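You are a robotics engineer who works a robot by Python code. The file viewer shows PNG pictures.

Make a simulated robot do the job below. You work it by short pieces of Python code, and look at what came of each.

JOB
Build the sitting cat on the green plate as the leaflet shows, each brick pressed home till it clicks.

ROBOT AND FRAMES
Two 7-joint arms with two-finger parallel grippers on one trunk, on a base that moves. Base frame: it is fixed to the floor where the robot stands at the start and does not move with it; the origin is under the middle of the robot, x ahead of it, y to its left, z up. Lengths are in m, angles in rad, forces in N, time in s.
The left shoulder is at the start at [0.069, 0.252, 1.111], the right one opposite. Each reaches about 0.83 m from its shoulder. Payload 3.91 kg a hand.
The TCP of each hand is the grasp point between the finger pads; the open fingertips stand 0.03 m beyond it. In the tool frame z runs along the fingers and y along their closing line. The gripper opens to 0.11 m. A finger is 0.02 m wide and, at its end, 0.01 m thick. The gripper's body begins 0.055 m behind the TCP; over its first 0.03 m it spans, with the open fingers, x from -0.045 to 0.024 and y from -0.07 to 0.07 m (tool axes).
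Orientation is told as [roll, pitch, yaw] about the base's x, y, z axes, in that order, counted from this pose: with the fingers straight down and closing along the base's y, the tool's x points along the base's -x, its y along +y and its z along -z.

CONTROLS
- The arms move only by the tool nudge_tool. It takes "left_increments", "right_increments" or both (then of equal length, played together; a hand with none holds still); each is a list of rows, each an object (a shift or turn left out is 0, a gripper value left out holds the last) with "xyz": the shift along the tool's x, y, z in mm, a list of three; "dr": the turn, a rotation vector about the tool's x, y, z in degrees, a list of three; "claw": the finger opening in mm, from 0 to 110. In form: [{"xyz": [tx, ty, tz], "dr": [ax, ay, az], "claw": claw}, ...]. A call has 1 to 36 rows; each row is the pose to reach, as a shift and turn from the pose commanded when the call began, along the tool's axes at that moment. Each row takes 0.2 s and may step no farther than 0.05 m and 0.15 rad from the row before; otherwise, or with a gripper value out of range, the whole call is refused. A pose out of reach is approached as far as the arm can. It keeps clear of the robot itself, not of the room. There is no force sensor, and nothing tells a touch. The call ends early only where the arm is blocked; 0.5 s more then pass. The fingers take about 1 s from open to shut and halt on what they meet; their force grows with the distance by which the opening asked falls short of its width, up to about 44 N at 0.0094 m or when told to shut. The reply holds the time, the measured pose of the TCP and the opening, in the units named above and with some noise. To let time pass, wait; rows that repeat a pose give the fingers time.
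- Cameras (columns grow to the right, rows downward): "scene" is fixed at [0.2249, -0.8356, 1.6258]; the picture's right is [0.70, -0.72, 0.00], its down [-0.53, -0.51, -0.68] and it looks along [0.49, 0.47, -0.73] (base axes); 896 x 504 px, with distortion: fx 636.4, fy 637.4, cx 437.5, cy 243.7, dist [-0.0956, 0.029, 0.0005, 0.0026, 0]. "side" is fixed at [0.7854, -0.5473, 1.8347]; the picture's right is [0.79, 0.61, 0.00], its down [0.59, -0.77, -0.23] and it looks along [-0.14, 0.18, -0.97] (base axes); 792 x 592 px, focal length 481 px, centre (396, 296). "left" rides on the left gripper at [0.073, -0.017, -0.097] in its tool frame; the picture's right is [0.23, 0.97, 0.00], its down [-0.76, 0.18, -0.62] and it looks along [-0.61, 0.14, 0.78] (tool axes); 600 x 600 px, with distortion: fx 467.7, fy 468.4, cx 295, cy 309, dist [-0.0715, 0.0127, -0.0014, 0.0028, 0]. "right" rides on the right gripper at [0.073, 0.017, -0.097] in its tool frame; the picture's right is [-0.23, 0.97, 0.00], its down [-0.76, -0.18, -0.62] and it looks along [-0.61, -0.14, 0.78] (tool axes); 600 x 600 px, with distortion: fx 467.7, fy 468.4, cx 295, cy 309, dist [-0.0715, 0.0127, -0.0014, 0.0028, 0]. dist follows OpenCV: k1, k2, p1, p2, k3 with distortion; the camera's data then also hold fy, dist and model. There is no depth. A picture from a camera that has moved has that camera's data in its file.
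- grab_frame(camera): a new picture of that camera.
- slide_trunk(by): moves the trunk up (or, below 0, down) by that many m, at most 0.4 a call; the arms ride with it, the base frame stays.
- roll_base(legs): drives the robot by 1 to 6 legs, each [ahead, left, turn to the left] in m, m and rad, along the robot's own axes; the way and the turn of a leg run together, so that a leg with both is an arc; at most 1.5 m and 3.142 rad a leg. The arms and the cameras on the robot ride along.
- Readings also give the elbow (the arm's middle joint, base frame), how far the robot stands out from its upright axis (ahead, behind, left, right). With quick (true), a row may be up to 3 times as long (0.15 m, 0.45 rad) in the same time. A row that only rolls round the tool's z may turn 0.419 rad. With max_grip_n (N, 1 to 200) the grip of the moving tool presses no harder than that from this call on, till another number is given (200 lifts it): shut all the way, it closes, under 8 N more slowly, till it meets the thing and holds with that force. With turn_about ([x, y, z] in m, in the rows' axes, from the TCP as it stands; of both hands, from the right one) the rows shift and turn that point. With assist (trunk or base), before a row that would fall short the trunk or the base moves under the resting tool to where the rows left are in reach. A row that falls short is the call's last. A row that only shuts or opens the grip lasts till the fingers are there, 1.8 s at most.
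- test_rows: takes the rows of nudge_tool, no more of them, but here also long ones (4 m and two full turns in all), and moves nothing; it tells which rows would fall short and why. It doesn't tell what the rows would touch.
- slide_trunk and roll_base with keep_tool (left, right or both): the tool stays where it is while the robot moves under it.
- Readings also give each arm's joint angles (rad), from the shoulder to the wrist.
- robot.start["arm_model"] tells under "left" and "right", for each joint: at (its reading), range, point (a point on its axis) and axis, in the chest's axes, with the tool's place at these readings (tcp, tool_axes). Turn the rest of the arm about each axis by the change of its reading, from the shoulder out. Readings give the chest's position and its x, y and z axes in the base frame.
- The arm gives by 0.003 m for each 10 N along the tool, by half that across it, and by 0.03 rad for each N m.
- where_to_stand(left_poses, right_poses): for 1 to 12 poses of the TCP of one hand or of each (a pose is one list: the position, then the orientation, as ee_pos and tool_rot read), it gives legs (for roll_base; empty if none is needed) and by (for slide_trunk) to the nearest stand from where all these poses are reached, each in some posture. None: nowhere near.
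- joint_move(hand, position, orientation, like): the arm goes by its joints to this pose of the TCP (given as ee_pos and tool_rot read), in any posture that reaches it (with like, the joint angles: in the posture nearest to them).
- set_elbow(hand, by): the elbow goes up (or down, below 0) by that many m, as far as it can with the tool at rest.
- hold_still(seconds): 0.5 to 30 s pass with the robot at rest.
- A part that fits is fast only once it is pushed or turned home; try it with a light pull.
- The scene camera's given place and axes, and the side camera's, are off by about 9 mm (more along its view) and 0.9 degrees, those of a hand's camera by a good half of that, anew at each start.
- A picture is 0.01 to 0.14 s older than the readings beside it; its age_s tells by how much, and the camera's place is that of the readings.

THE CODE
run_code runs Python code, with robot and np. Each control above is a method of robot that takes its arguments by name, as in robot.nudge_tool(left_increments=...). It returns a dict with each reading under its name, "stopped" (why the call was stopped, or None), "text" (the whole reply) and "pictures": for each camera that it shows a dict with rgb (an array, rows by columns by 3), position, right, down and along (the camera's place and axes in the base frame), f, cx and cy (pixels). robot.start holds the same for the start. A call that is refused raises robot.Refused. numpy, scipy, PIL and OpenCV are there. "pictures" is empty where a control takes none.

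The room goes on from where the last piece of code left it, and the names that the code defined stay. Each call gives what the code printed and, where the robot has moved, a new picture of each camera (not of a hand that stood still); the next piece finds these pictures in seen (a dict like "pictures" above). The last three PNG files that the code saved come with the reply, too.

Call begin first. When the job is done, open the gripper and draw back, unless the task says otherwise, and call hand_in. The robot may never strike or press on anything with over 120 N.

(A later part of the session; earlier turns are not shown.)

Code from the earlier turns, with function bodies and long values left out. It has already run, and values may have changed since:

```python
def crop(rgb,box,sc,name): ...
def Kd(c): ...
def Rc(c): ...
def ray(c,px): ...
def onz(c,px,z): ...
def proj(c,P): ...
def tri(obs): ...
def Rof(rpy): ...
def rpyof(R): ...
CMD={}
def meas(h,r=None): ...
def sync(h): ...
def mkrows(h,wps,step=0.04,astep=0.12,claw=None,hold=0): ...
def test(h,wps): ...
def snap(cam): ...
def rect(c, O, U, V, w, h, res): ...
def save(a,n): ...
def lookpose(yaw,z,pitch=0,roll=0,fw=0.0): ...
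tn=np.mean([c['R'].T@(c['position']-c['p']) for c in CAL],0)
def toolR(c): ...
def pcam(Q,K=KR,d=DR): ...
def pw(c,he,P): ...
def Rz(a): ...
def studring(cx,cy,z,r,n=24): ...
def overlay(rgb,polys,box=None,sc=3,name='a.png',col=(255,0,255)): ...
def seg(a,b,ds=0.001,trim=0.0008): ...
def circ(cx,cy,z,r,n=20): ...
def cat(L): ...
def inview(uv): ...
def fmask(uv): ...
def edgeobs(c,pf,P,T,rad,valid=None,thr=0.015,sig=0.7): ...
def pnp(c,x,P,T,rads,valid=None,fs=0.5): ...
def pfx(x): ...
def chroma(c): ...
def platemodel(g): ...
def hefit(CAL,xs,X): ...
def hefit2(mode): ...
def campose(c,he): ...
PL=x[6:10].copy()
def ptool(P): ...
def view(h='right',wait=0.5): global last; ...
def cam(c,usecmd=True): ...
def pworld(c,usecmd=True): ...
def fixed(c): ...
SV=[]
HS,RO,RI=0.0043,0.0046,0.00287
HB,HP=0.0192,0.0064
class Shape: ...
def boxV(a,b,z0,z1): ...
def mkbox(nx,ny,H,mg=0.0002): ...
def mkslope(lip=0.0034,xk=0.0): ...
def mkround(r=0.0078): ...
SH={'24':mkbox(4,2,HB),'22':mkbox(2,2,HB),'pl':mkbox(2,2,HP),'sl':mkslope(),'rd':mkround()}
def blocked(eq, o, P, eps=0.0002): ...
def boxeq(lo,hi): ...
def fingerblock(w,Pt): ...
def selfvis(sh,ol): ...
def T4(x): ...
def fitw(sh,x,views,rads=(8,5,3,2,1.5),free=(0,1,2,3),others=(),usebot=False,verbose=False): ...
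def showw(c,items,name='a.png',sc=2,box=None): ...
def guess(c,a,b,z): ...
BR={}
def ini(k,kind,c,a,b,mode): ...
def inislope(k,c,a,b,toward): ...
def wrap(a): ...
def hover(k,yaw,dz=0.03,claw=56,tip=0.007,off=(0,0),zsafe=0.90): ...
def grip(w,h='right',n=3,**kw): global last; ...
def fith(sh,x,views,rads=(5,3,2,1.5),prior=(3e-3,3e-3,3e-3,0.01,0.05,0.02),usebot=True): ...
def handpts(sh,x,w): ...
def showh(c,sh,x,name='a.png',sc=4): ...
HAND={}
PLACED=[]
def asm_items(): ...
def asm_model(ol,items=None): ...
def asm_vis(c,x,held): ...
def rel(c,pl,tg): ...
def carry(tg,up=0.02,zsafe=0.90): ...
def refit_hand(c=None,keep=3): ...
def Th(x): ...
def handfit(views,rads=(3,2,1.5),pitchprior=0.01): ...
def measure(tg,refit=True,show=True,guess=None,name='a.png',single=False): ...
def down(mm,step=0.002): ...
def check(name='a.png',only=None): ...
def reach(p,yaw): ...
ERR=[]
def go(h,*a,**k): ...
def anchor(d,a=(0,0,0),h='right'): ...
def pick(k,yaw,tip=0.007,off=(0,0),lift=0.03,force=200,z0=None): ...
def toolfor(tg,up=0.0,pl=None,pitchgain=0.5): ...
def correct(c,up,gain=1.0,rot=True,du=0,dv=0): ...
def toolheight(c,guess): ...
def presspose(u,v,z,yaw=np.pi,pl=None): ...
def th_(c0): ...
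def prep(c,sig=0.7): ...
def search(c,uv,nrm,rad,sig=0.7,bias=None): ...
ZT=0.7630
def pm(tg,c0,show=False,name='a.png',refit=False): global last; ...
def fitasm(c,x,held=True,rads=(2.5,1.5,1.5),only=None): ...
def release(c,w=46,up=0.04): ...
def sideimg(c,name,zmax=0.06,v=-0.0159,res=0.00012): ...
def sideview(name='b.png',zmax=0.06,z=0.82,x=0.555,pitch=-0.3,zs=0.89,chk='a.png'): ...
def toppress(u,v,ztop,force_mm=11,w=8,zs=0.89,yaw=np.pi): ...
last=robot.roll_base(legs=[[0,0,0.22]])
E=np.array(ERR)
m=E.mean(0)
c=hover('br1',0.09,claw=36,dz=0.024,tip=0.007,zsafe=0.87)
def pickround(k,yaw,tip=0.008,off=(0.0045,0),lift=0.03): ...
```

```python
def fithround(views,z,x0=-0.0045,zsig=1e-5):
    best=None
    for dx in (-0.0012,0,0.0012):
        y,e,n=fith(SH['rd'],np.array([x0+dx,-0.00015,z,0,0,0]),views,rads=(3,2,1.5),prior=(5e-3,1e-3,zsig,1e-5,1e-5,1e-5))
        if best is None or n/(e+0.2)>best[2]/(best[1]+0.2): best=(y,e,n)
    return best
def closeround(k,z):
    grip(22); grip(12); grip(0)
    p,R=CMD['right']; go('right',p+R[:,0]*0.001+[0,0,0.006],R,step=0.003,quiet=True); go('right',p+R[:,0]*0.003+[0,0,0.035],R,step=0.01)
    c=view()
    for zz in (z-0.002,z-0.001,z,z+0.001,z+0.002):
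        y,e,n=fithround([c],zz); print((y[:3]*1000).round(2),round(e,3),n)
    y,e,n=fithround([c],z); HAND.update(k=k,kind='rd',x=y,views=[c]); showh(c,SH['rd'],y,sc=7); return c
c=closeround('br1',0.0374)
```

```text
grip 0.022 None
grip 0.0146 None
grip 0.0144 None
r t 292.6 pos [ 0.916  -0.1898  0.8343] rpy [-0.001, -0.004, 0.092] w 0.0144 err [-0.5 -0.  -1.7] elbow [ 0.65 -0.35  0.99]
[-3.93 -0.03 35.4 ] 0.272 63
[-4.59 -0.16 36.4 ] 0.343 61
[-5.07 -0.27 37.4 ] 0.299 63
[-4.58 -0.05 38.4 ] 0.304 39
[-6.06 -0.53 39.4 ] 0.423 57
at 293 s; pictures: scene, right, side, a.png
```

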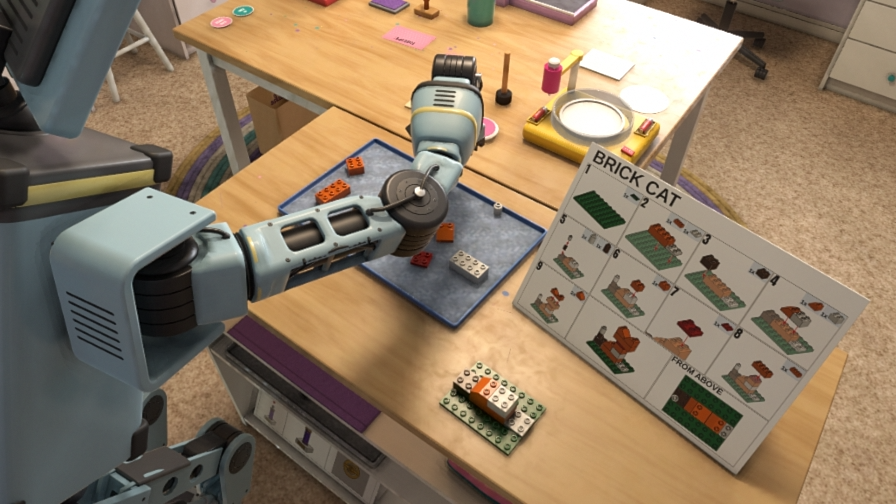

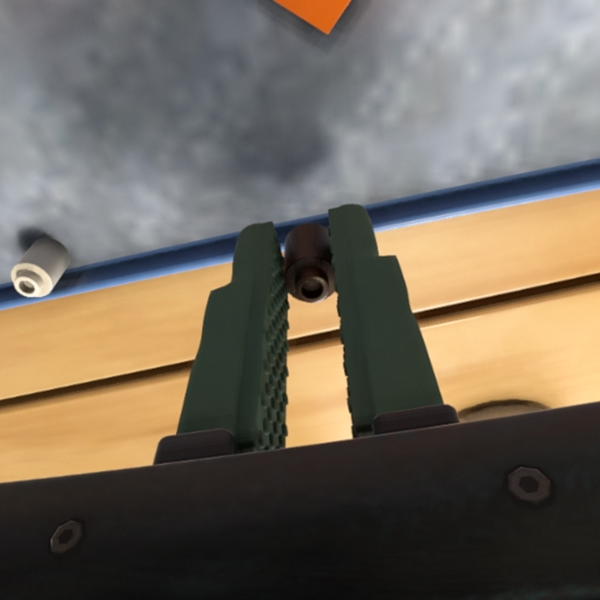

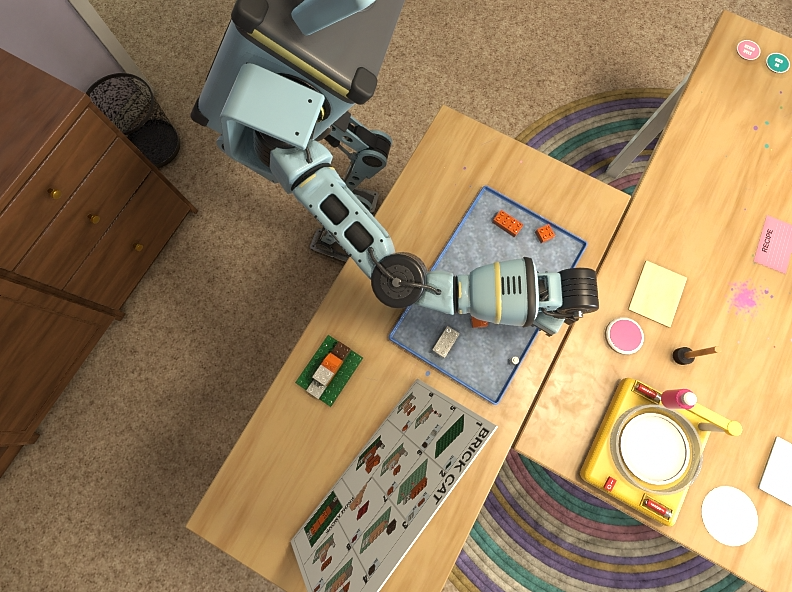

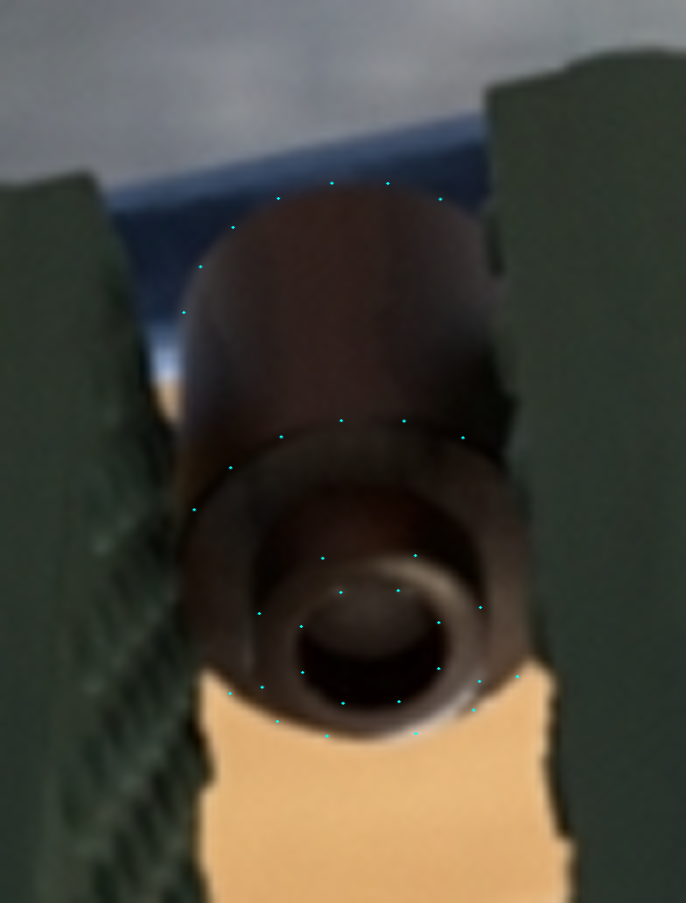

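```python
SH['rd']=Shape([(0.0078*np.cos(a),0.0078*np.sin(a),z) for a in np.arange(48)*np.pi/24 for z in (0,HB)],[(0,0)],HB,edges=False,extra=[(circ(0,0,HB,0.00781,64),0),(circ(0,0,0,0.00781,64),1),(circ(0,0,HB+HS,RO,24),2),(circ(0,0,HB+HS,RI,24),2)])
TG=np.array([-0.056,-0.008,HB,np.pi])
go('right',(0.88,-0.21,0.90),quiet=True)
go('right',(0.70,-0.48,0.90),(0,0,1.0),step=0.03); c=view(); HAND['views'].append(c)
for zz in (0.035,0.036,0.037,0.038):
    y,e,n=fithround([c],zz,x0=-0.0048-(zz-0.037)*0.55); print((y[:3]*1000).round(2),round(e,3),n)
HAND['x']=fithround(HAND['views'],0.0368,x0=-0.0047)[0]; print(HAND['x']); showh(c,SH['rd'],HAND['x'],'b.png',7)
carry(TG,0.016); c=measure(TG,refit=False)
```

```text
r t 296.6 pos [ 0.7    -0.4794  0.8998] rpy [0.004, -0.002, 0.997] w 0.0144 err [ 0.   0.6 -0.2] elbow [ 0.42 -0.6   1.1 ]
[-4.04  0.03 35.  ] 0.239 97
[-4.54 -0.11 36.  ] 0.392 105
[-5.05 -0.24 37.  ] 0.368 115
[-5.66 -0.35 38.  ] 0.303 114
[-0.0049 -0.0002  0.0368  0.      0.      0.    ]
r t 300.3 pos [ 0.607  -0.5093  0.837 ] rpy [0.002, 0.0, 1.638] w 0.0144 err [-0.3 -0.6 -0.7] elbow [ 0.33 -0.61  1.13]
  plate-PL mm [ 0.01 -0.53  1.19] deg 0.2 0.34 1311 | brick off target (u,v,z) mm [-0.6   0.14 14.82] deg [-0.17  0.08 -0.41]
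at 301 s; pictures: scene, right, side, b.png, a.png
```

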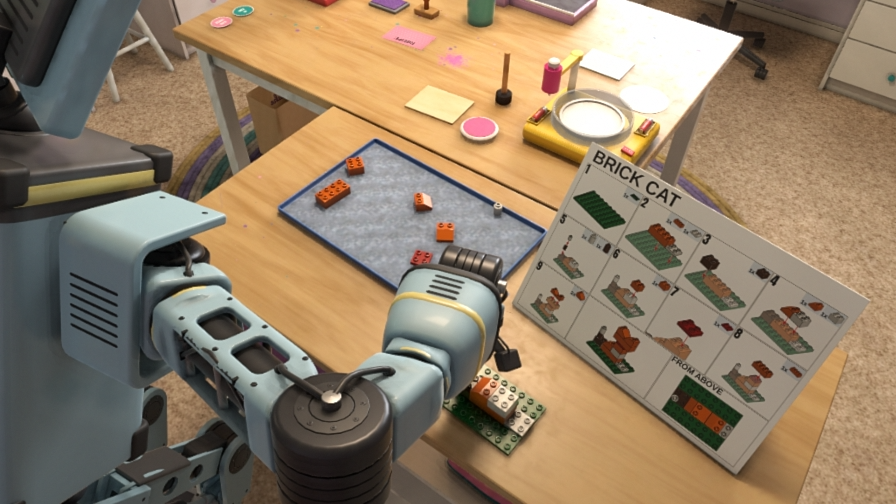

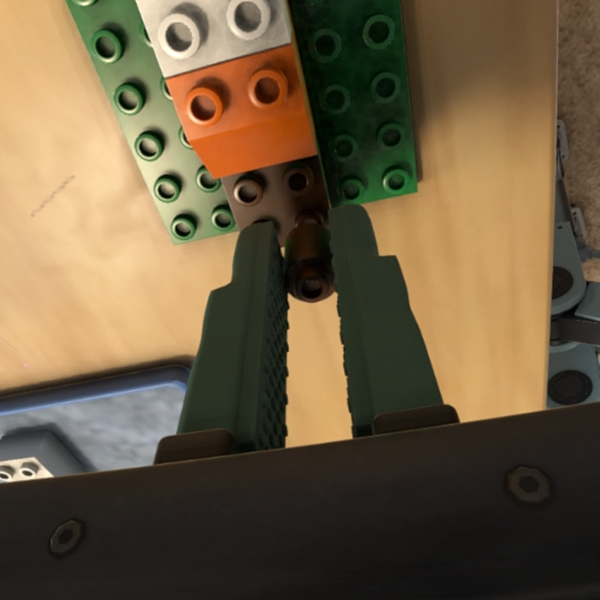

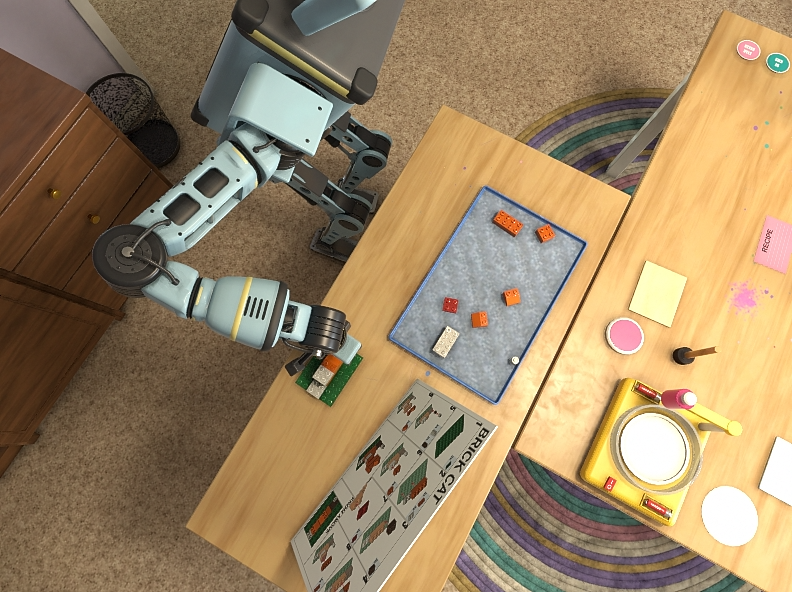

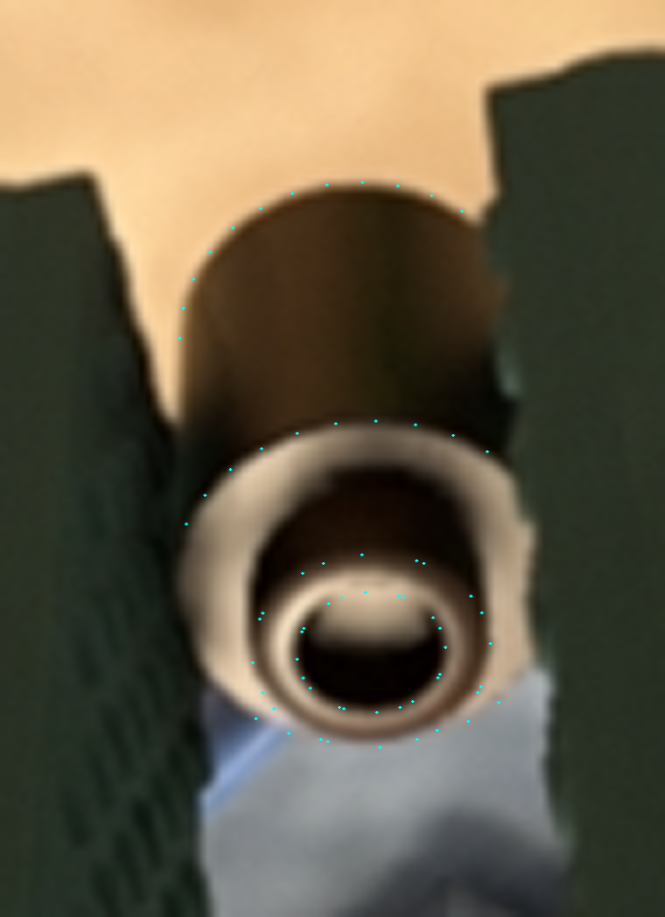

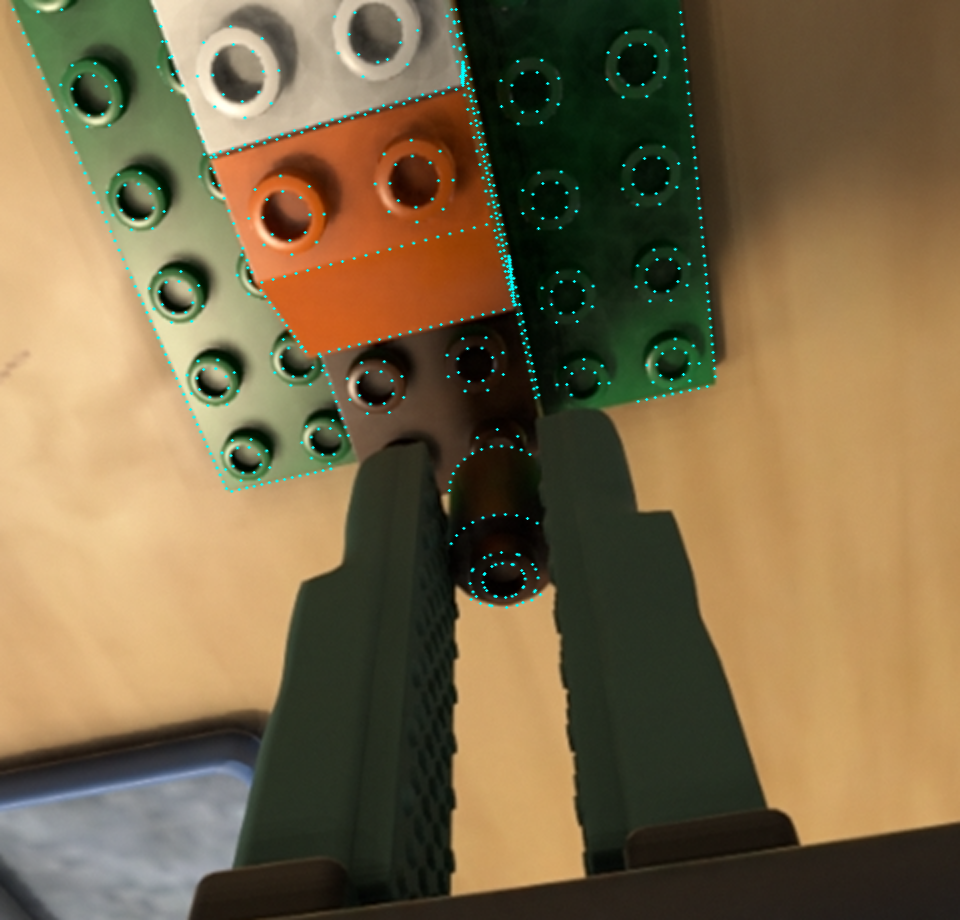

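```python
anchor((0,0,-1.2)); c=measure(TG,show=False,refit=False)
correct(c,0.0075,gain=0.8,rot=False); c=measure(TG,show=False,refit=False)
correct(c,0.0055,gain=0.7,rot=False); c=measure(TG,show=False,refit=False)
correct(c,0.0028,gain=0.7,rot=False); c=measure(TG,show=False,refit=False)
down(1.5); c=pm(TG,c,show=True)
```

```text
plate-PL mm [ 0.03 -0.53 -0.12] deg 0.2 0.35 1318 | brick off target (u,v,z) mm [-0.61  0.11 14.93] deg [-0.17  0.08 -0.42]
r t 301.9 pos [ 0.6073 -0.5091  0.8291] rpy [0.004, -0.002, 1.638] w 0.0144 err [ 0.1  0.1 -0. ] elbow [ 0.34 -0.61  1.13]
  plate-PL mm [ 0.56 -0.41 -0.2 ] deg 0.08 0.3 1285 | brick off target (u,v,z) mm [-0.07 -0.63  7.59] deg [-0.19  0.15 -0.38]
r t 303.0 pos [ 0.6067 -0.508   0.8271] rpy [0.002, -0.002, 1.638] w 0.0144 err [-1.   1.2  0.1] elbow [ 0.33 -0.61  1.13]
  plate-PL mm [ 0.66 -0.93  0.2 ] deg 0.07 0.32 1280 | brick off target (u,v,z) mm [-0.53 -0.19  5.1 ] deg [-0.08  0.14 -0.38]
r t 303.9 pos [ 0.6072 -0.5094  0.8271] rpy [0.002, -0.002, 1.638] w 0.0144 err [-0.6  0.2  2.4] elbow [ 0.34 -0.61  1.13]
  plate-PL mm [ 0.09 -0.47 -0.89] deg 0.04 0.35 1282 | brick off target (u,v,z) mm [0.32 0.45 3.89] deg [-0.08  0.18 -0.37]
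r t 304.9 pos [ 0.6071 -0.5094  0.8271] rpy [0.0, -0.002, 1.638] w 0.0144 err [-0.7  0.2  3.9] elbow [ 0.34 -0.61  1.13]
  plate-PL mm [ 0.13 -0.46 -2.38] deg 0.04 0.32 1286 | brick off target (u,v,z) mm [0.3  0.45 3.89] deg [-0.03  0.21 -0.39]
at 306 s; pictures: scene, right, side, a.png
```

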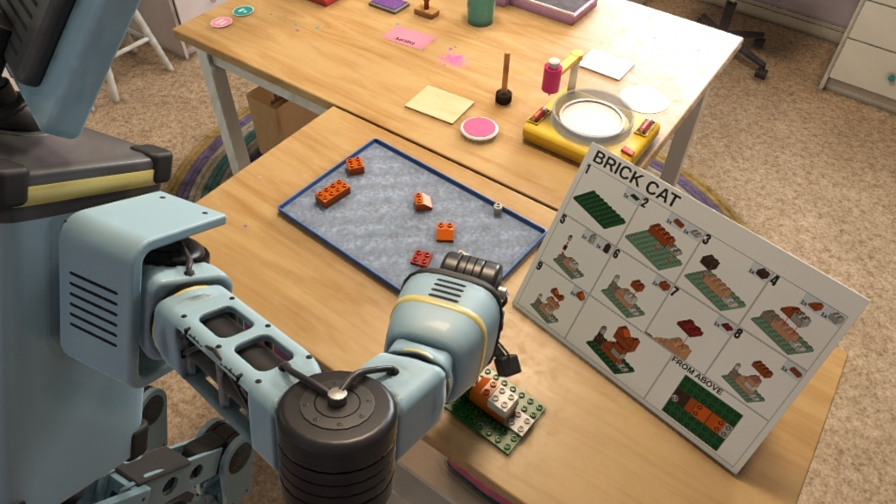

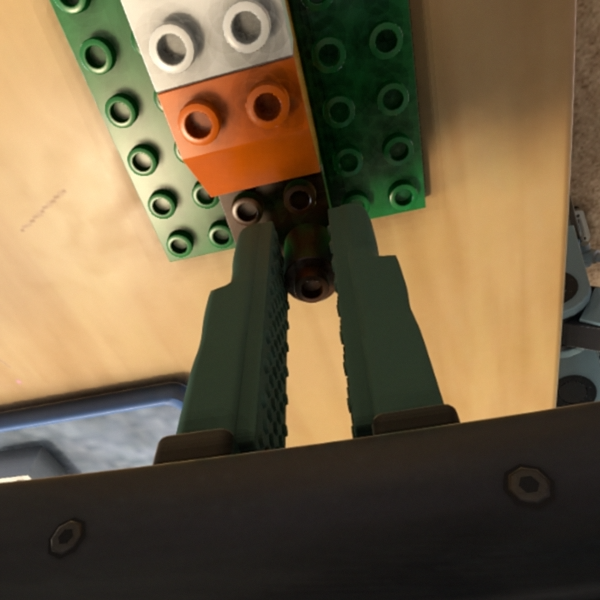

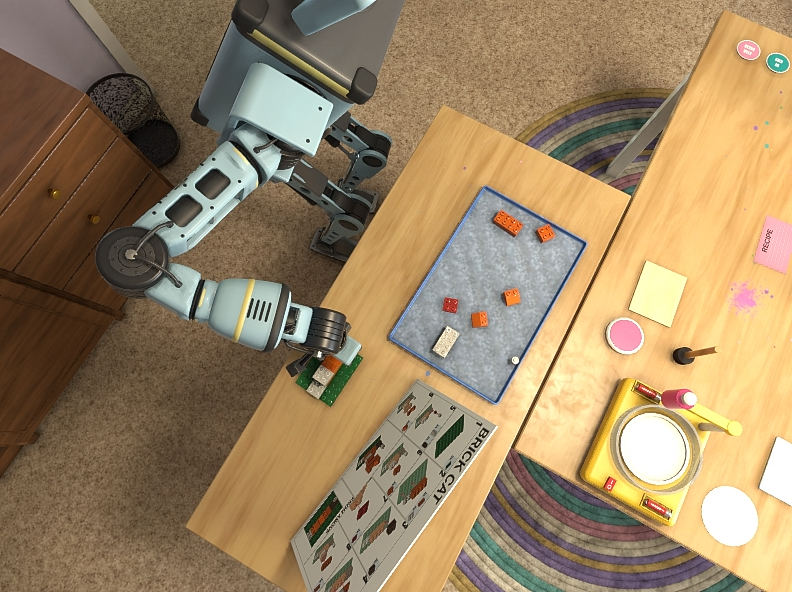

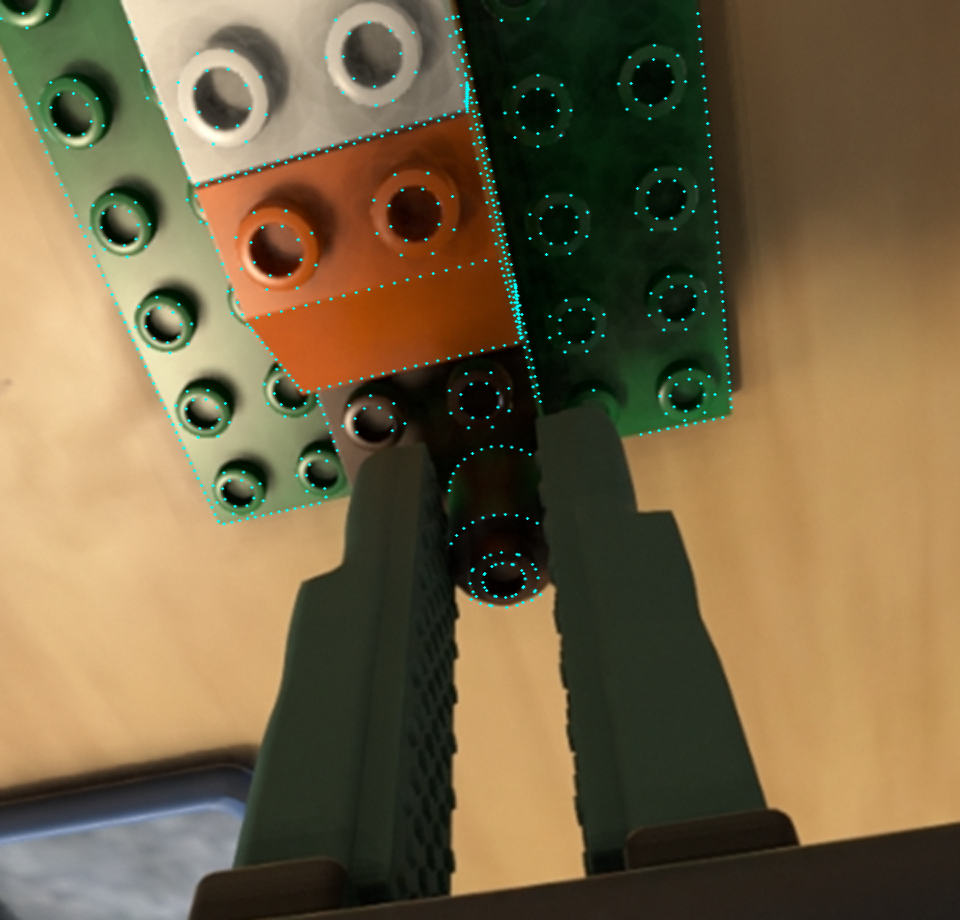

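```python
def align(c,tg,up,du=0,dv=0,tol=0.2,n=5,gain=0.6):
    for i in range(n):
        correct(c,up,gain=gain,rot=False,du=du,dv=dv); c=measure(tg,show=False,refit=False)
        if abs(c['d'][0]-du)<tol and abs(c['d'][1]-dv)<tol: break
    return c
down(-3.6); c=measure(TG,show=False,refit=False)
c=align(c,TG,0.0049,du=-0.2)
down(2.2); c=pm(TG,c)
down(1.5); c=pm(TG,c)
```

```text
r t 306.8 pos [ 0.607  -0.5097  0.8278] rpy [0.002, 0.0, 1.638] w 0.0144 err [-0.8 -0.1  1. ] elbow [ 0.34 -0.61  1.13]
  plate-PL mm [ 0.06 -0.53 -0.27] deg 0.0 0.35 1274 | brick off target (u,v,z) mm [0.3  0.36 5.37] deg [-0.22  0.12 -0.4 ]
r t 307.7 pos [ 0.6088 -0.5099  0.8266] rpy [0.002, 0.0, 1.638] w 0.0144 err [ 1.2 -0.6  0.3] elbow [ 0.34 -0.61  1.13]
  plate-PL mm [-0.03 -0.21  0.31] deg 0.06 0.32 1269 | brick off target (u,v,z) mm [0.32 0.34 4.32] deg [-0.1   0.12 -0.38]
r t 308.7 pos [ 0.6078 -0.5086  0.8281] rpy [0.002, 0.0, 1.638] w 0.0144 err [0.4 0.4 1.2] elbow [ 0.34 -0.61  1.13]
  plate-PL mm [ 0.48 -0.69 -0.21] deg 0.03 0.34 1258 | brick off target (u,v,z) mm [-0.44 -0.37  5.4 ] deg [-0.11  0.01 -0.41]
r t 309.7 pos [ 0.6071 -0.5086  0.8251] rpy [0.002, -0.002, 1.638] w 0.0144 err [-0.5  0.5 -1.3] elbow [ 0.34 -0.61  1.13]
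  plate-PL mm [ 0.64 -0.76  0.4 ] deg 0.05 0.32 1278 | brick off target (u,v,z) mm [-0.44 -0.33  4.3 ] deg [-0.18  0.11 -0.38]
r t 310.7 pos [ 0.6067 -0.5093  0.8281] rpy [0.002, 0.0, 1.638] w 0.0144 err [-1.1 -0.   1.1] elbow [ 0.34 -0.61  1.13]
  plate-PL mm [ 0.23 -0.15 -0.01] deg 0.12 0.33 1285 | brick off target (u,v,z) mm [0.34 0.32 5.31] deg [-0.13  0.11 -0.4 ]
r t 311.8 pos [ 0.6072 -0.5087  0.8278] rpy [0.002, 0.0, 1.638] w 0.0144 err [-0.4  0.3  1.2] elbow [ 0.34 -0.61  1.13]
  plate-PL mm [ 0.82 -0.59 -0.45] deg 0.07 0.31 1272 | brick off target (u,v,z) mm [-0.44 -0.43  5.34] deg [-0.06  0.08 -0.38]
r t 313.0 pos [ 0.6081 -0.5081  0.825 ] rpy [0.002, 0.0, 1.638] w 0.0144 err [0.5 0.9 0.6] elbow [ 0.34 -0.61  1.13]
  plate-PL mm [ 0.49 -0.59 -0.26] deg 0.34 0.33 1252 | brick off target (u,v,z) mm [-0.47  0.05  2.95] deg [-0.23  0.1  -0.56]
r t 314.5 pos [ 0.607  -0.5092  0.8244] rpy [0.0, 0.0, 1.638] w 0.0144 err [-0.6 -0.2  1.5] elbow [ 0.34 -0.61  1.13]
  plate-PL mm [ 0.48 -0.62 -1.12] deg 0.16 0.32 1269 | brick off target (u,v,z) mm [-0.49  0.02  2.32] deg [-0.05  0.13 -0.54]
at 316 s; pictures: scene, side
```

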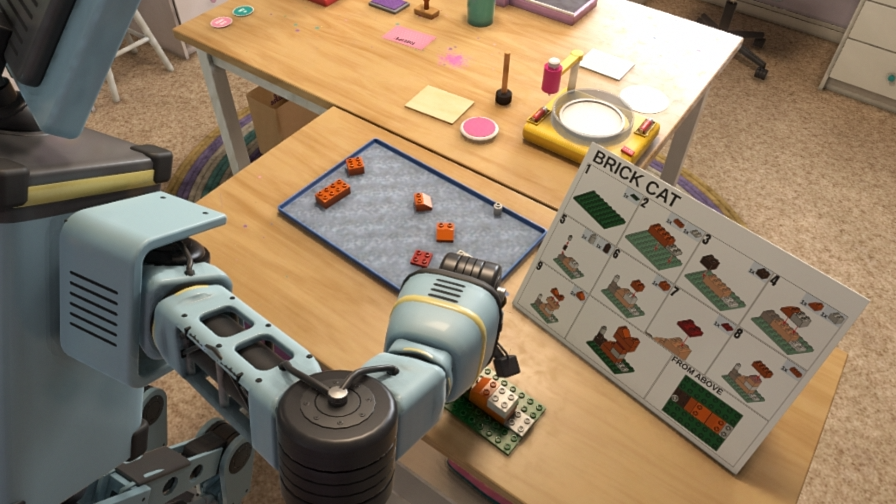

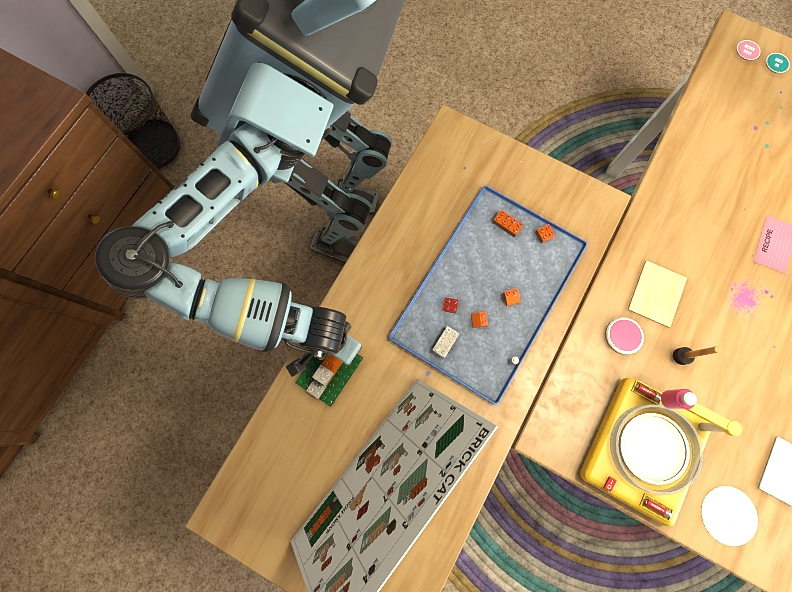

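```python
for d in (2.5,2.5,2.5):
    down(d); c=pm(TG,c)
c=pm(TG,c,show=True)
```

```text
r t 316.2 pos [ 0.6073 -0.5085  0.8228] rpy [0.002, 0.0, 1.638] w 0.0144 err [-0.3  0.5  2.4] elbow [ 0.34 -0.61  1.13]
  plate-PL mm [ 0.48 -0.6  -1.56] deg 0.2 0.32 1272 | brick off target (u,v,z) mm [-0.52  0.05  0.26] deg [-0.04  0.18 -0.45]
r t 317.9 pos [ 0.6066 -0.5094  0.8212] rpy [0.0, 0.0, 1.638] w 0.0144 err [-1.  -0.4  3.3] elbow [ 0.34 -0.61  1.12]
  plate-PL mm [ 0.43 -0.63 -3.48] deg 0.16 0.32 1244 | brick off target (u,v,z) mm [-0.5   0.07 -0.33] deg [-0.04  0.12 -0.47]
r t 319.6 pos [ 0.6066 -0.5094  0.8212] rpy [0.0, 0.0, 1.638] w 0.0144 err [-1.  -0.4  5.8] elbow [ 0.34 -0.61  1.12]
  plate-PL mm [ 0.45 -0.62 -5.99] deg 0.16 0.34 1255 | brick off target (u,v,z) mm [-0.48  0.07 -0.32] deg [-0.01  0.11 -0.48]
  plate-PL mm [ 0.44 -0.63 -5.99] deg 0.15 0.33 1256 | brick off target (u,v,z) mm [-0.48  0.07 -0.32] deg [-0.01  0.11 -0.47]
at 322 s; pictures: scene, side, a.png
```

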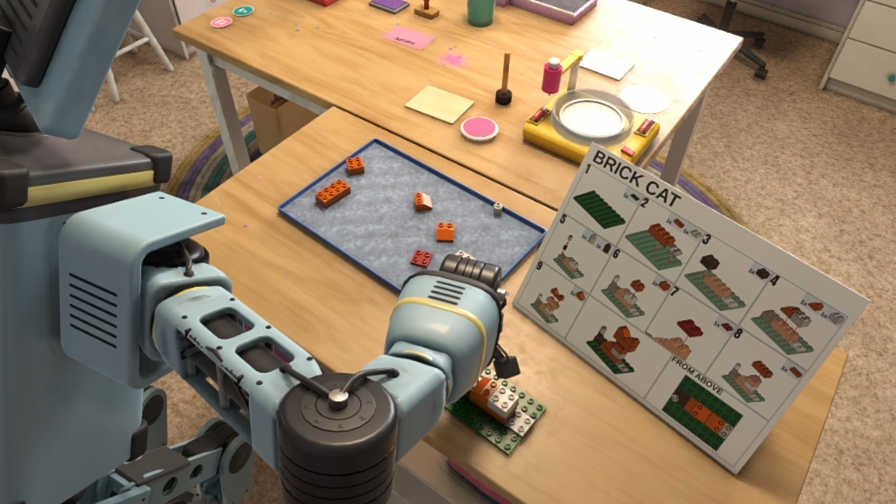

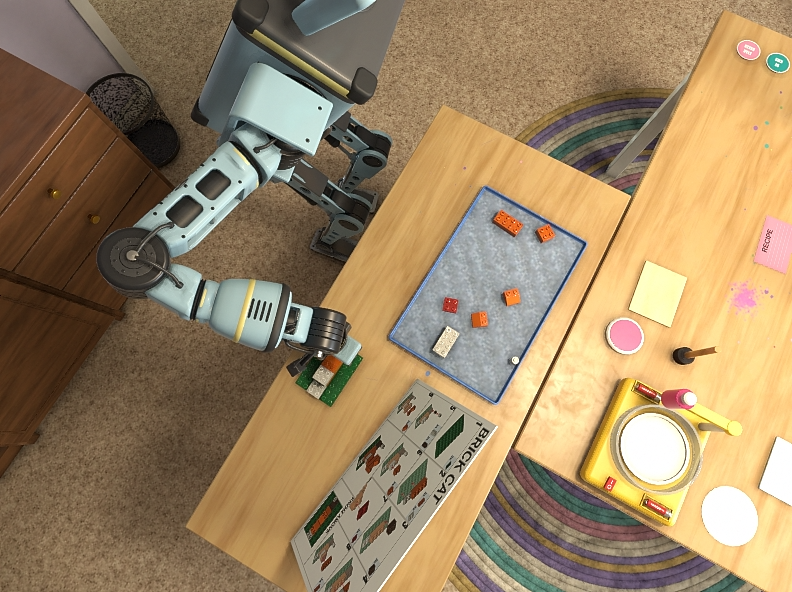

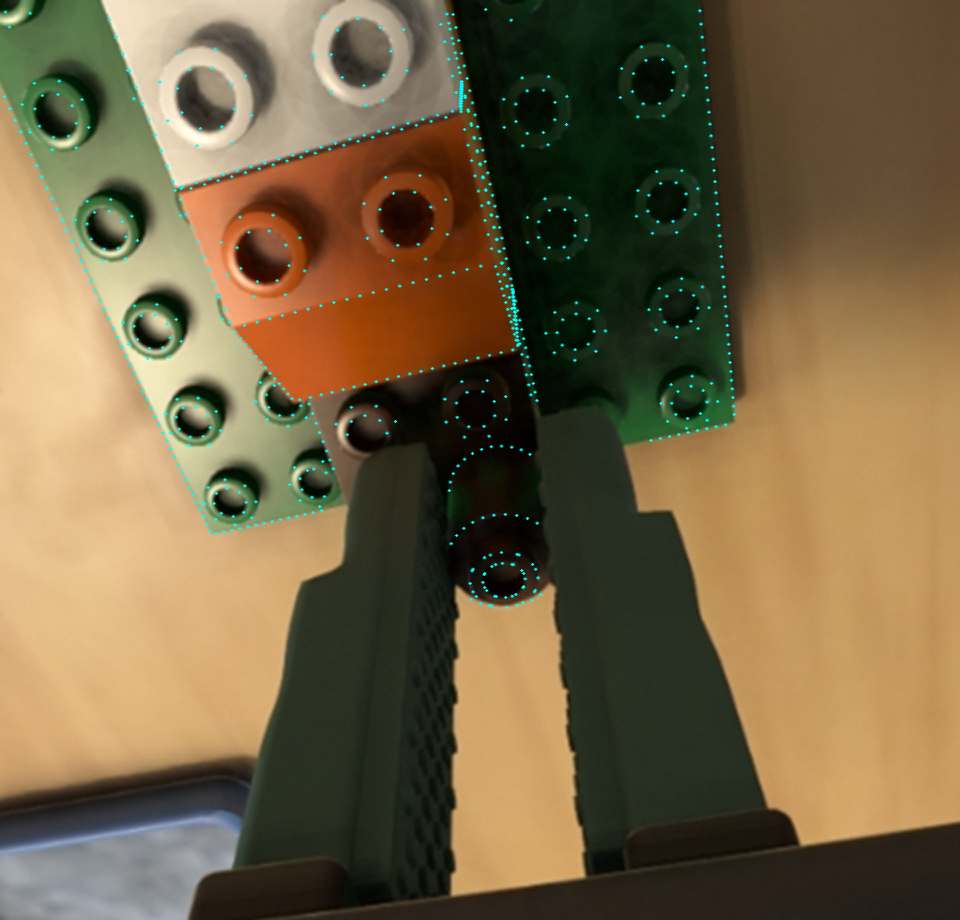

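```python
release(c,w=30,up=0.035); PLACED.append(('br1','rd',TG.copy()))
c=check('b.png',only=['br1','br22']); PL[[0,1,3]]=c['pl'][[0,1,3]]
c=toppress(-0.056,-0.008,2*HB,force_mm=7,w=0,zs=0.855)
BR['w1'][1]=np.array([0.9328,-0.2950,ZT,0])
def hoverround(k,yaw,off=(0.0045,0)):
    kind,x=BR[k]; R=Rof((0,0,yaw)); p=np.array([x[0],x[1],ZT+0.062])+R@np.r_[off,0]
    cur=CMD['right'][0]; go('right',(cur[0],cur[1],0.90),quiet=True)
    go('right',(0.78,-0.33,0.90),(0,0,0.5),claw=36,quiet=True); go('right',(p[0],p[1],0.87),R,quiet=True); go('right',p,R,step=0.02)
    c=view(); y=fitw(SH['rd'],x,[c],rads=(8,5,3,2,1.5),free=(0,1),usebot=True); print(y); BR[k][1]=y[0]; showw(c,[(SH['rd'],y[0])],'a.png',6); return c
c=hoverround('w1',0.09)
```

```text
r t 322.5 pos [ 0.6068 -0.5095  0.8212] rpy [0.002, 0.0, 1.638] w 0.0144 err [-0.8 -0.5  0.1] elbow [ 0.34 -0.61  1.12]
grip 0.0304 None
r t 324.8 pos [ 0.6065 -0.5071  0.8569] rpy [0.0, 0.0, 1.64] w 0.0304 err [-1.1  1.9  0.8] elbow [ 0.33 -0.61  1.13]
  plate-PL mm [ 0.88 -1.15 -0.33] deg 0.19 0.28 732
   br22 dz only 0.26 0.43 217 | free [0.02 0.15 0.17] 0.08 0.27
   br1 dz only 0.01 0.38 123 | free [-0.81  0.24 -1.61] 0.0 0.25
  tip in plate frame mm [-55.79  -8.34  47.87] plate-PL [0.23 0.33 0.04] 0.38 1390
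  tip in plate frame mm [-55.53  -7.32  42.76] plate-PL [-0.63  0.65  0.18] 0.36 1404
r t 329.3 pos [ 0.6086 -0.5052  0.8402] rpy [-0.001, -0.002, 1.647] w 0.0 err [ 0.6 -0.4  5.7] elbow [ 0.34 -0.61  1.13]
  tip in plate frame mm [-55.59  -7.29  42.66] plate-PL [-0.51  0.54 -3.93] 0.38 1399
r t 330.5 pos [ 0.6085 -0.5052  0.8401] rpy [-0.004, 0.0, 1.646] w 0.0 err [ 0.5 -0.4  8.4] elbow [ 0.33 -0.61  1.13]
  tip in plate frame mm [-55.58  -7.37  42.56] plate-PL [-0.45  0.54 -6.62] 0.37 1360
r t 337.9 pos [ 0.9295 -0.2961  0.8261] rpy [-0.001, -0.004, 0.095] w 0.0358 err [ 1.2 -0.7  1.1] elbow [ 0.64 -0.4   0.99]
(array([ 0.9314, -0.2962,  0.763 ,  0.    ]), 0.3468653623599299, 167)
at 338 s; pictures: scene, right, side, b.png, a.png
```

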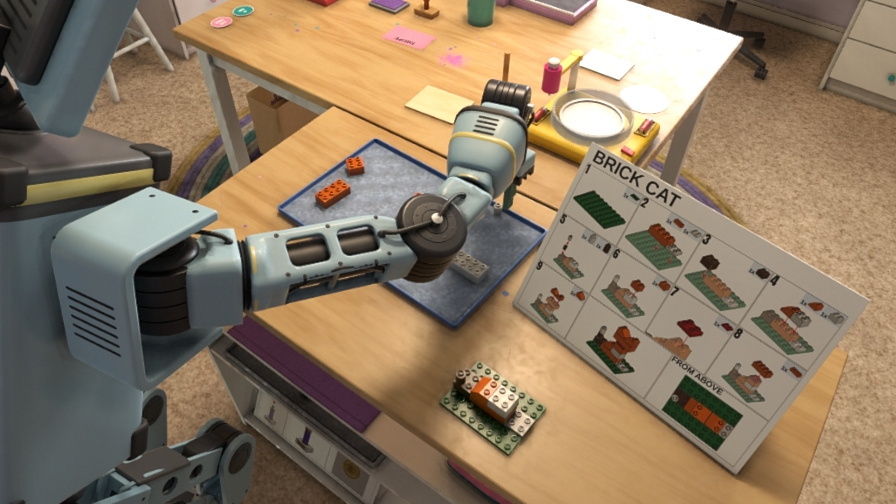

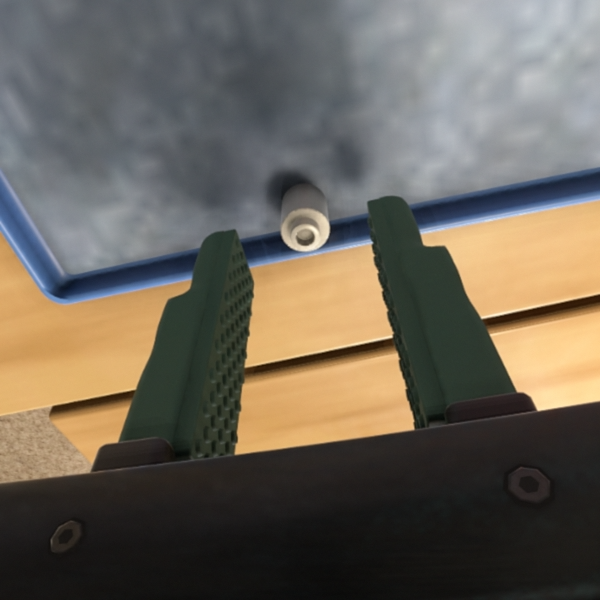

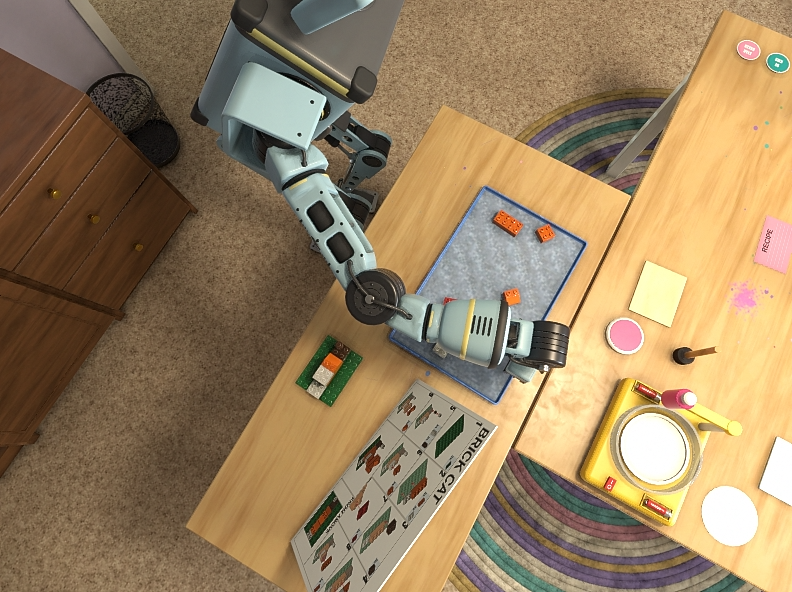

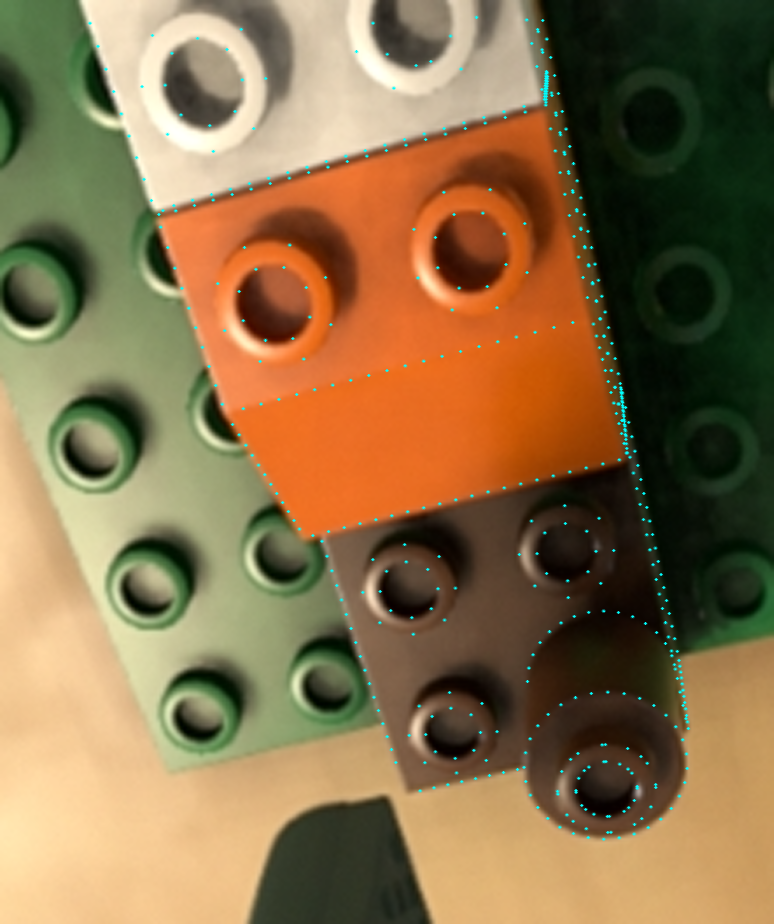

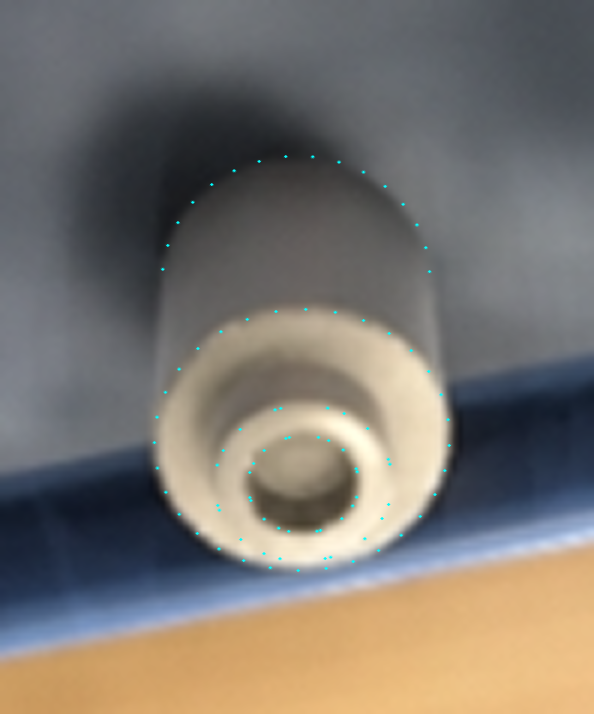

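```python
c0=pickround('w1',0.09,off=(0.004,0))
c=closeround('w1',0.0378)
```

```text
r t 339.2 pos [ 0.9273 -0.2966  0.8109] rpy [-0.001, -0.004, 0.095] w 0.0358 err [-0.1 -0.   1.9] elbow [ 0.64 -0.4   0.99]
(array([ 0.9314, -0.2962,  0.763 ,  0.    ]), 0.34817891082014496, 167)
r t 340.6 pos [ 0.9267 -0.2962  0.8009] rpy [-0.001, -0.004, 0.095] w 0.0358 err [-0.8  0.4 -0.1] elbow [ 0.64 -0.4   0.98]
tool z by readings 0.00019999999999997797 0.0010929224158362505
grip 0.0219 None
grip 0.0145 None
grip 0.0139 None
r t 346.0 pos [ 0.9235 -0.2977  0.8362] rpy [-0.001, -0.003, 0.087] w 0.0139 err [-1.  -0.9  0.2] elbow [ 0.64 -0.41  1.  ]
[-2.97  0.13 35.8 ] 0.226 111
[-3.65  0.01 36.8 ] 0.229 118
[-4.31 -0.13 37.8 ] 0.234 120
[-4.96 -0.27 38.8 ] 0.3 125
[-5.56 -0.39 39.8 ] 0.425 127
at 347 s; pictures: scene, right, side, a.png
```

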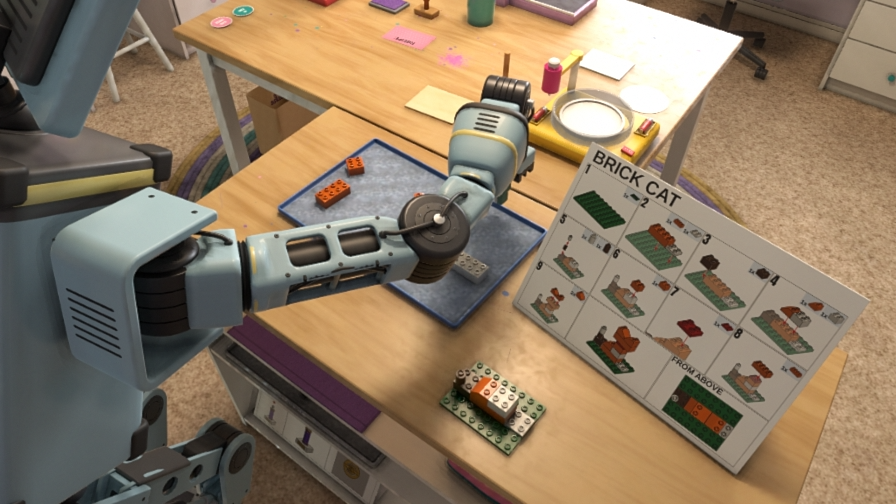

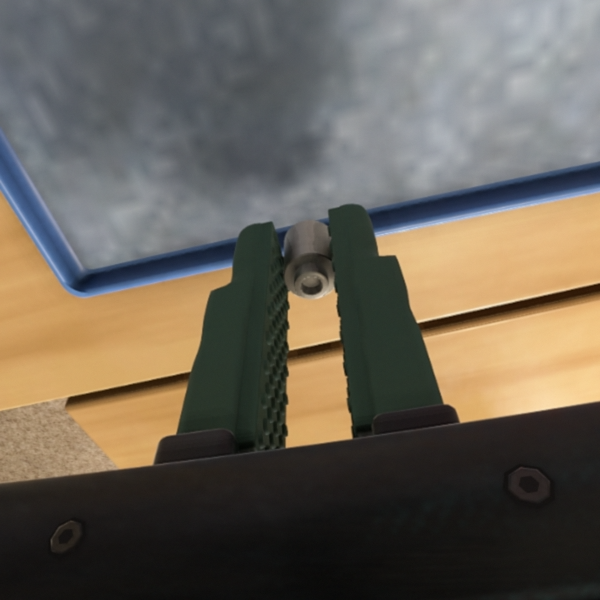

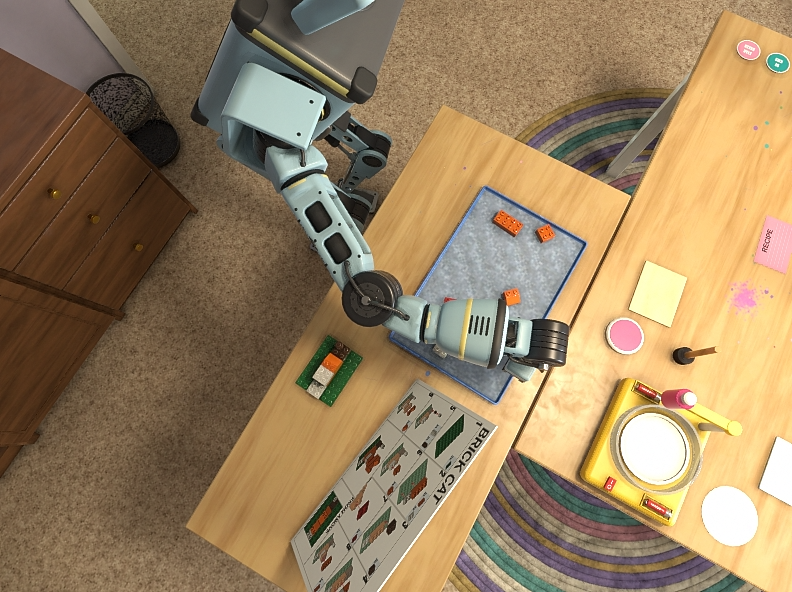

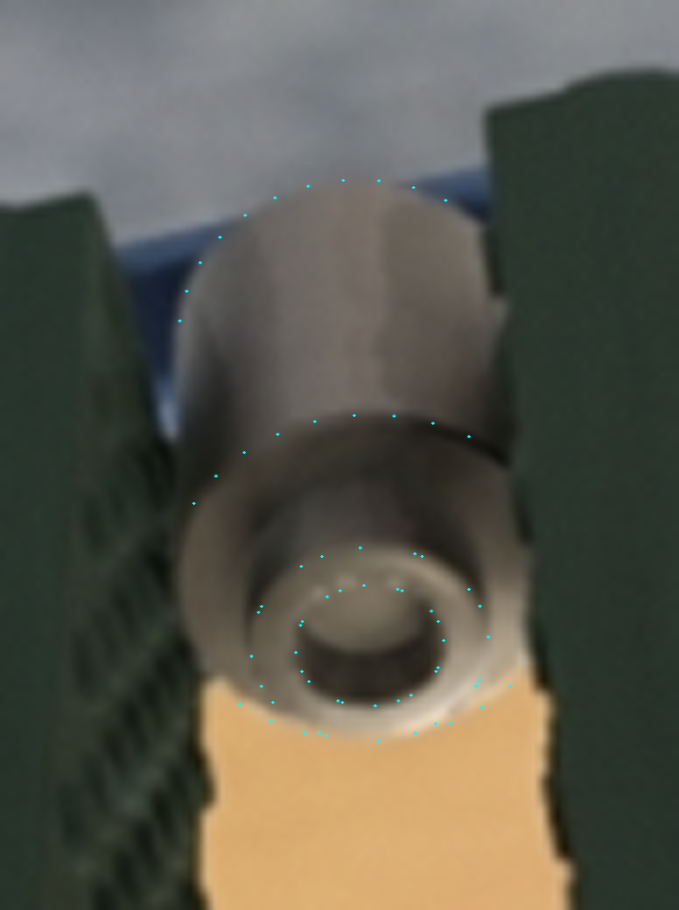

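```python
HAND['x']=np.array([-0.0042,-0.00015,0.0381,0,0,0])
TG=np.array([-0.056,-0.008,2*HB,np.pi])
go('right',(0.88,-0.30,0.91),quiet=True)
go('right',(0.70,-0.46,0.91),(0,0,1.0),step=0.03,quiet=True); c=view(); print(fithround([c],0.0381,x0=-0.0045))
carry(TG,0.014,zsafe=0.91); c=measure(TG,refit=False,show=False)
correct(c,0.0085,gain=0.8,rot=False); c=measure(TG,show=False,refit=False)
correct(c,0.006,gain=0.5,rot=False); c=measure(TG,show=True,refit=False)
```

```text
(array([-0.0045, -0.0002,  0.0381, -0.    , -0.    ,  0.    ]), 0.3453894052228501, 121)
r t 353.3 pos [ 0.6068 -0.5091  0.8556] rpy [0.0, -0.004, 1.645] w 0.0139 err [-1.2  0.1 -0.6] elbow [ 0.33 -0.61  1.13]
  plate-PL mm [0.16 0.76 1.04] deg 0.01 0.34 1481 | brick off target (u,v,z) mm [ 0.69 -0.23 12.97] deg [-0.04  0.08 -0.09]
r t 354.5 pos [ 0.6072 -0.5091  0.8514] rpy [0.0, -0.002, 1.645] w 0.0139 err [-0.9 -0.5 -0.4] elbow [ 0.33 -0.61  1.13]
  plate-PL mm [-0.32  0.58  0.16] deg -0.04 0.35 1483 | brick off target (u,v,z) mm [-0.    0.43  9.38] deg [ 0.    0.09 -0.11]
r t 355.6 pos [ 0.6066 -0.5085  0.8489] rpy [0.0, -0.004, 1.644] w 0.0139 err [-1.3  0.2  0.5] elbow [ 0.33 -0.61  1.13]
  plate-PL mm [0.02 0.25 0.08] deg -0.01 0.36 1447 | brick off target (u,v,z) mm [-0.41 -0.08  6.08] deg [-0.    0.17 -0.1 ]
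at 356 s; pictures: scene, right, side, a.png
```

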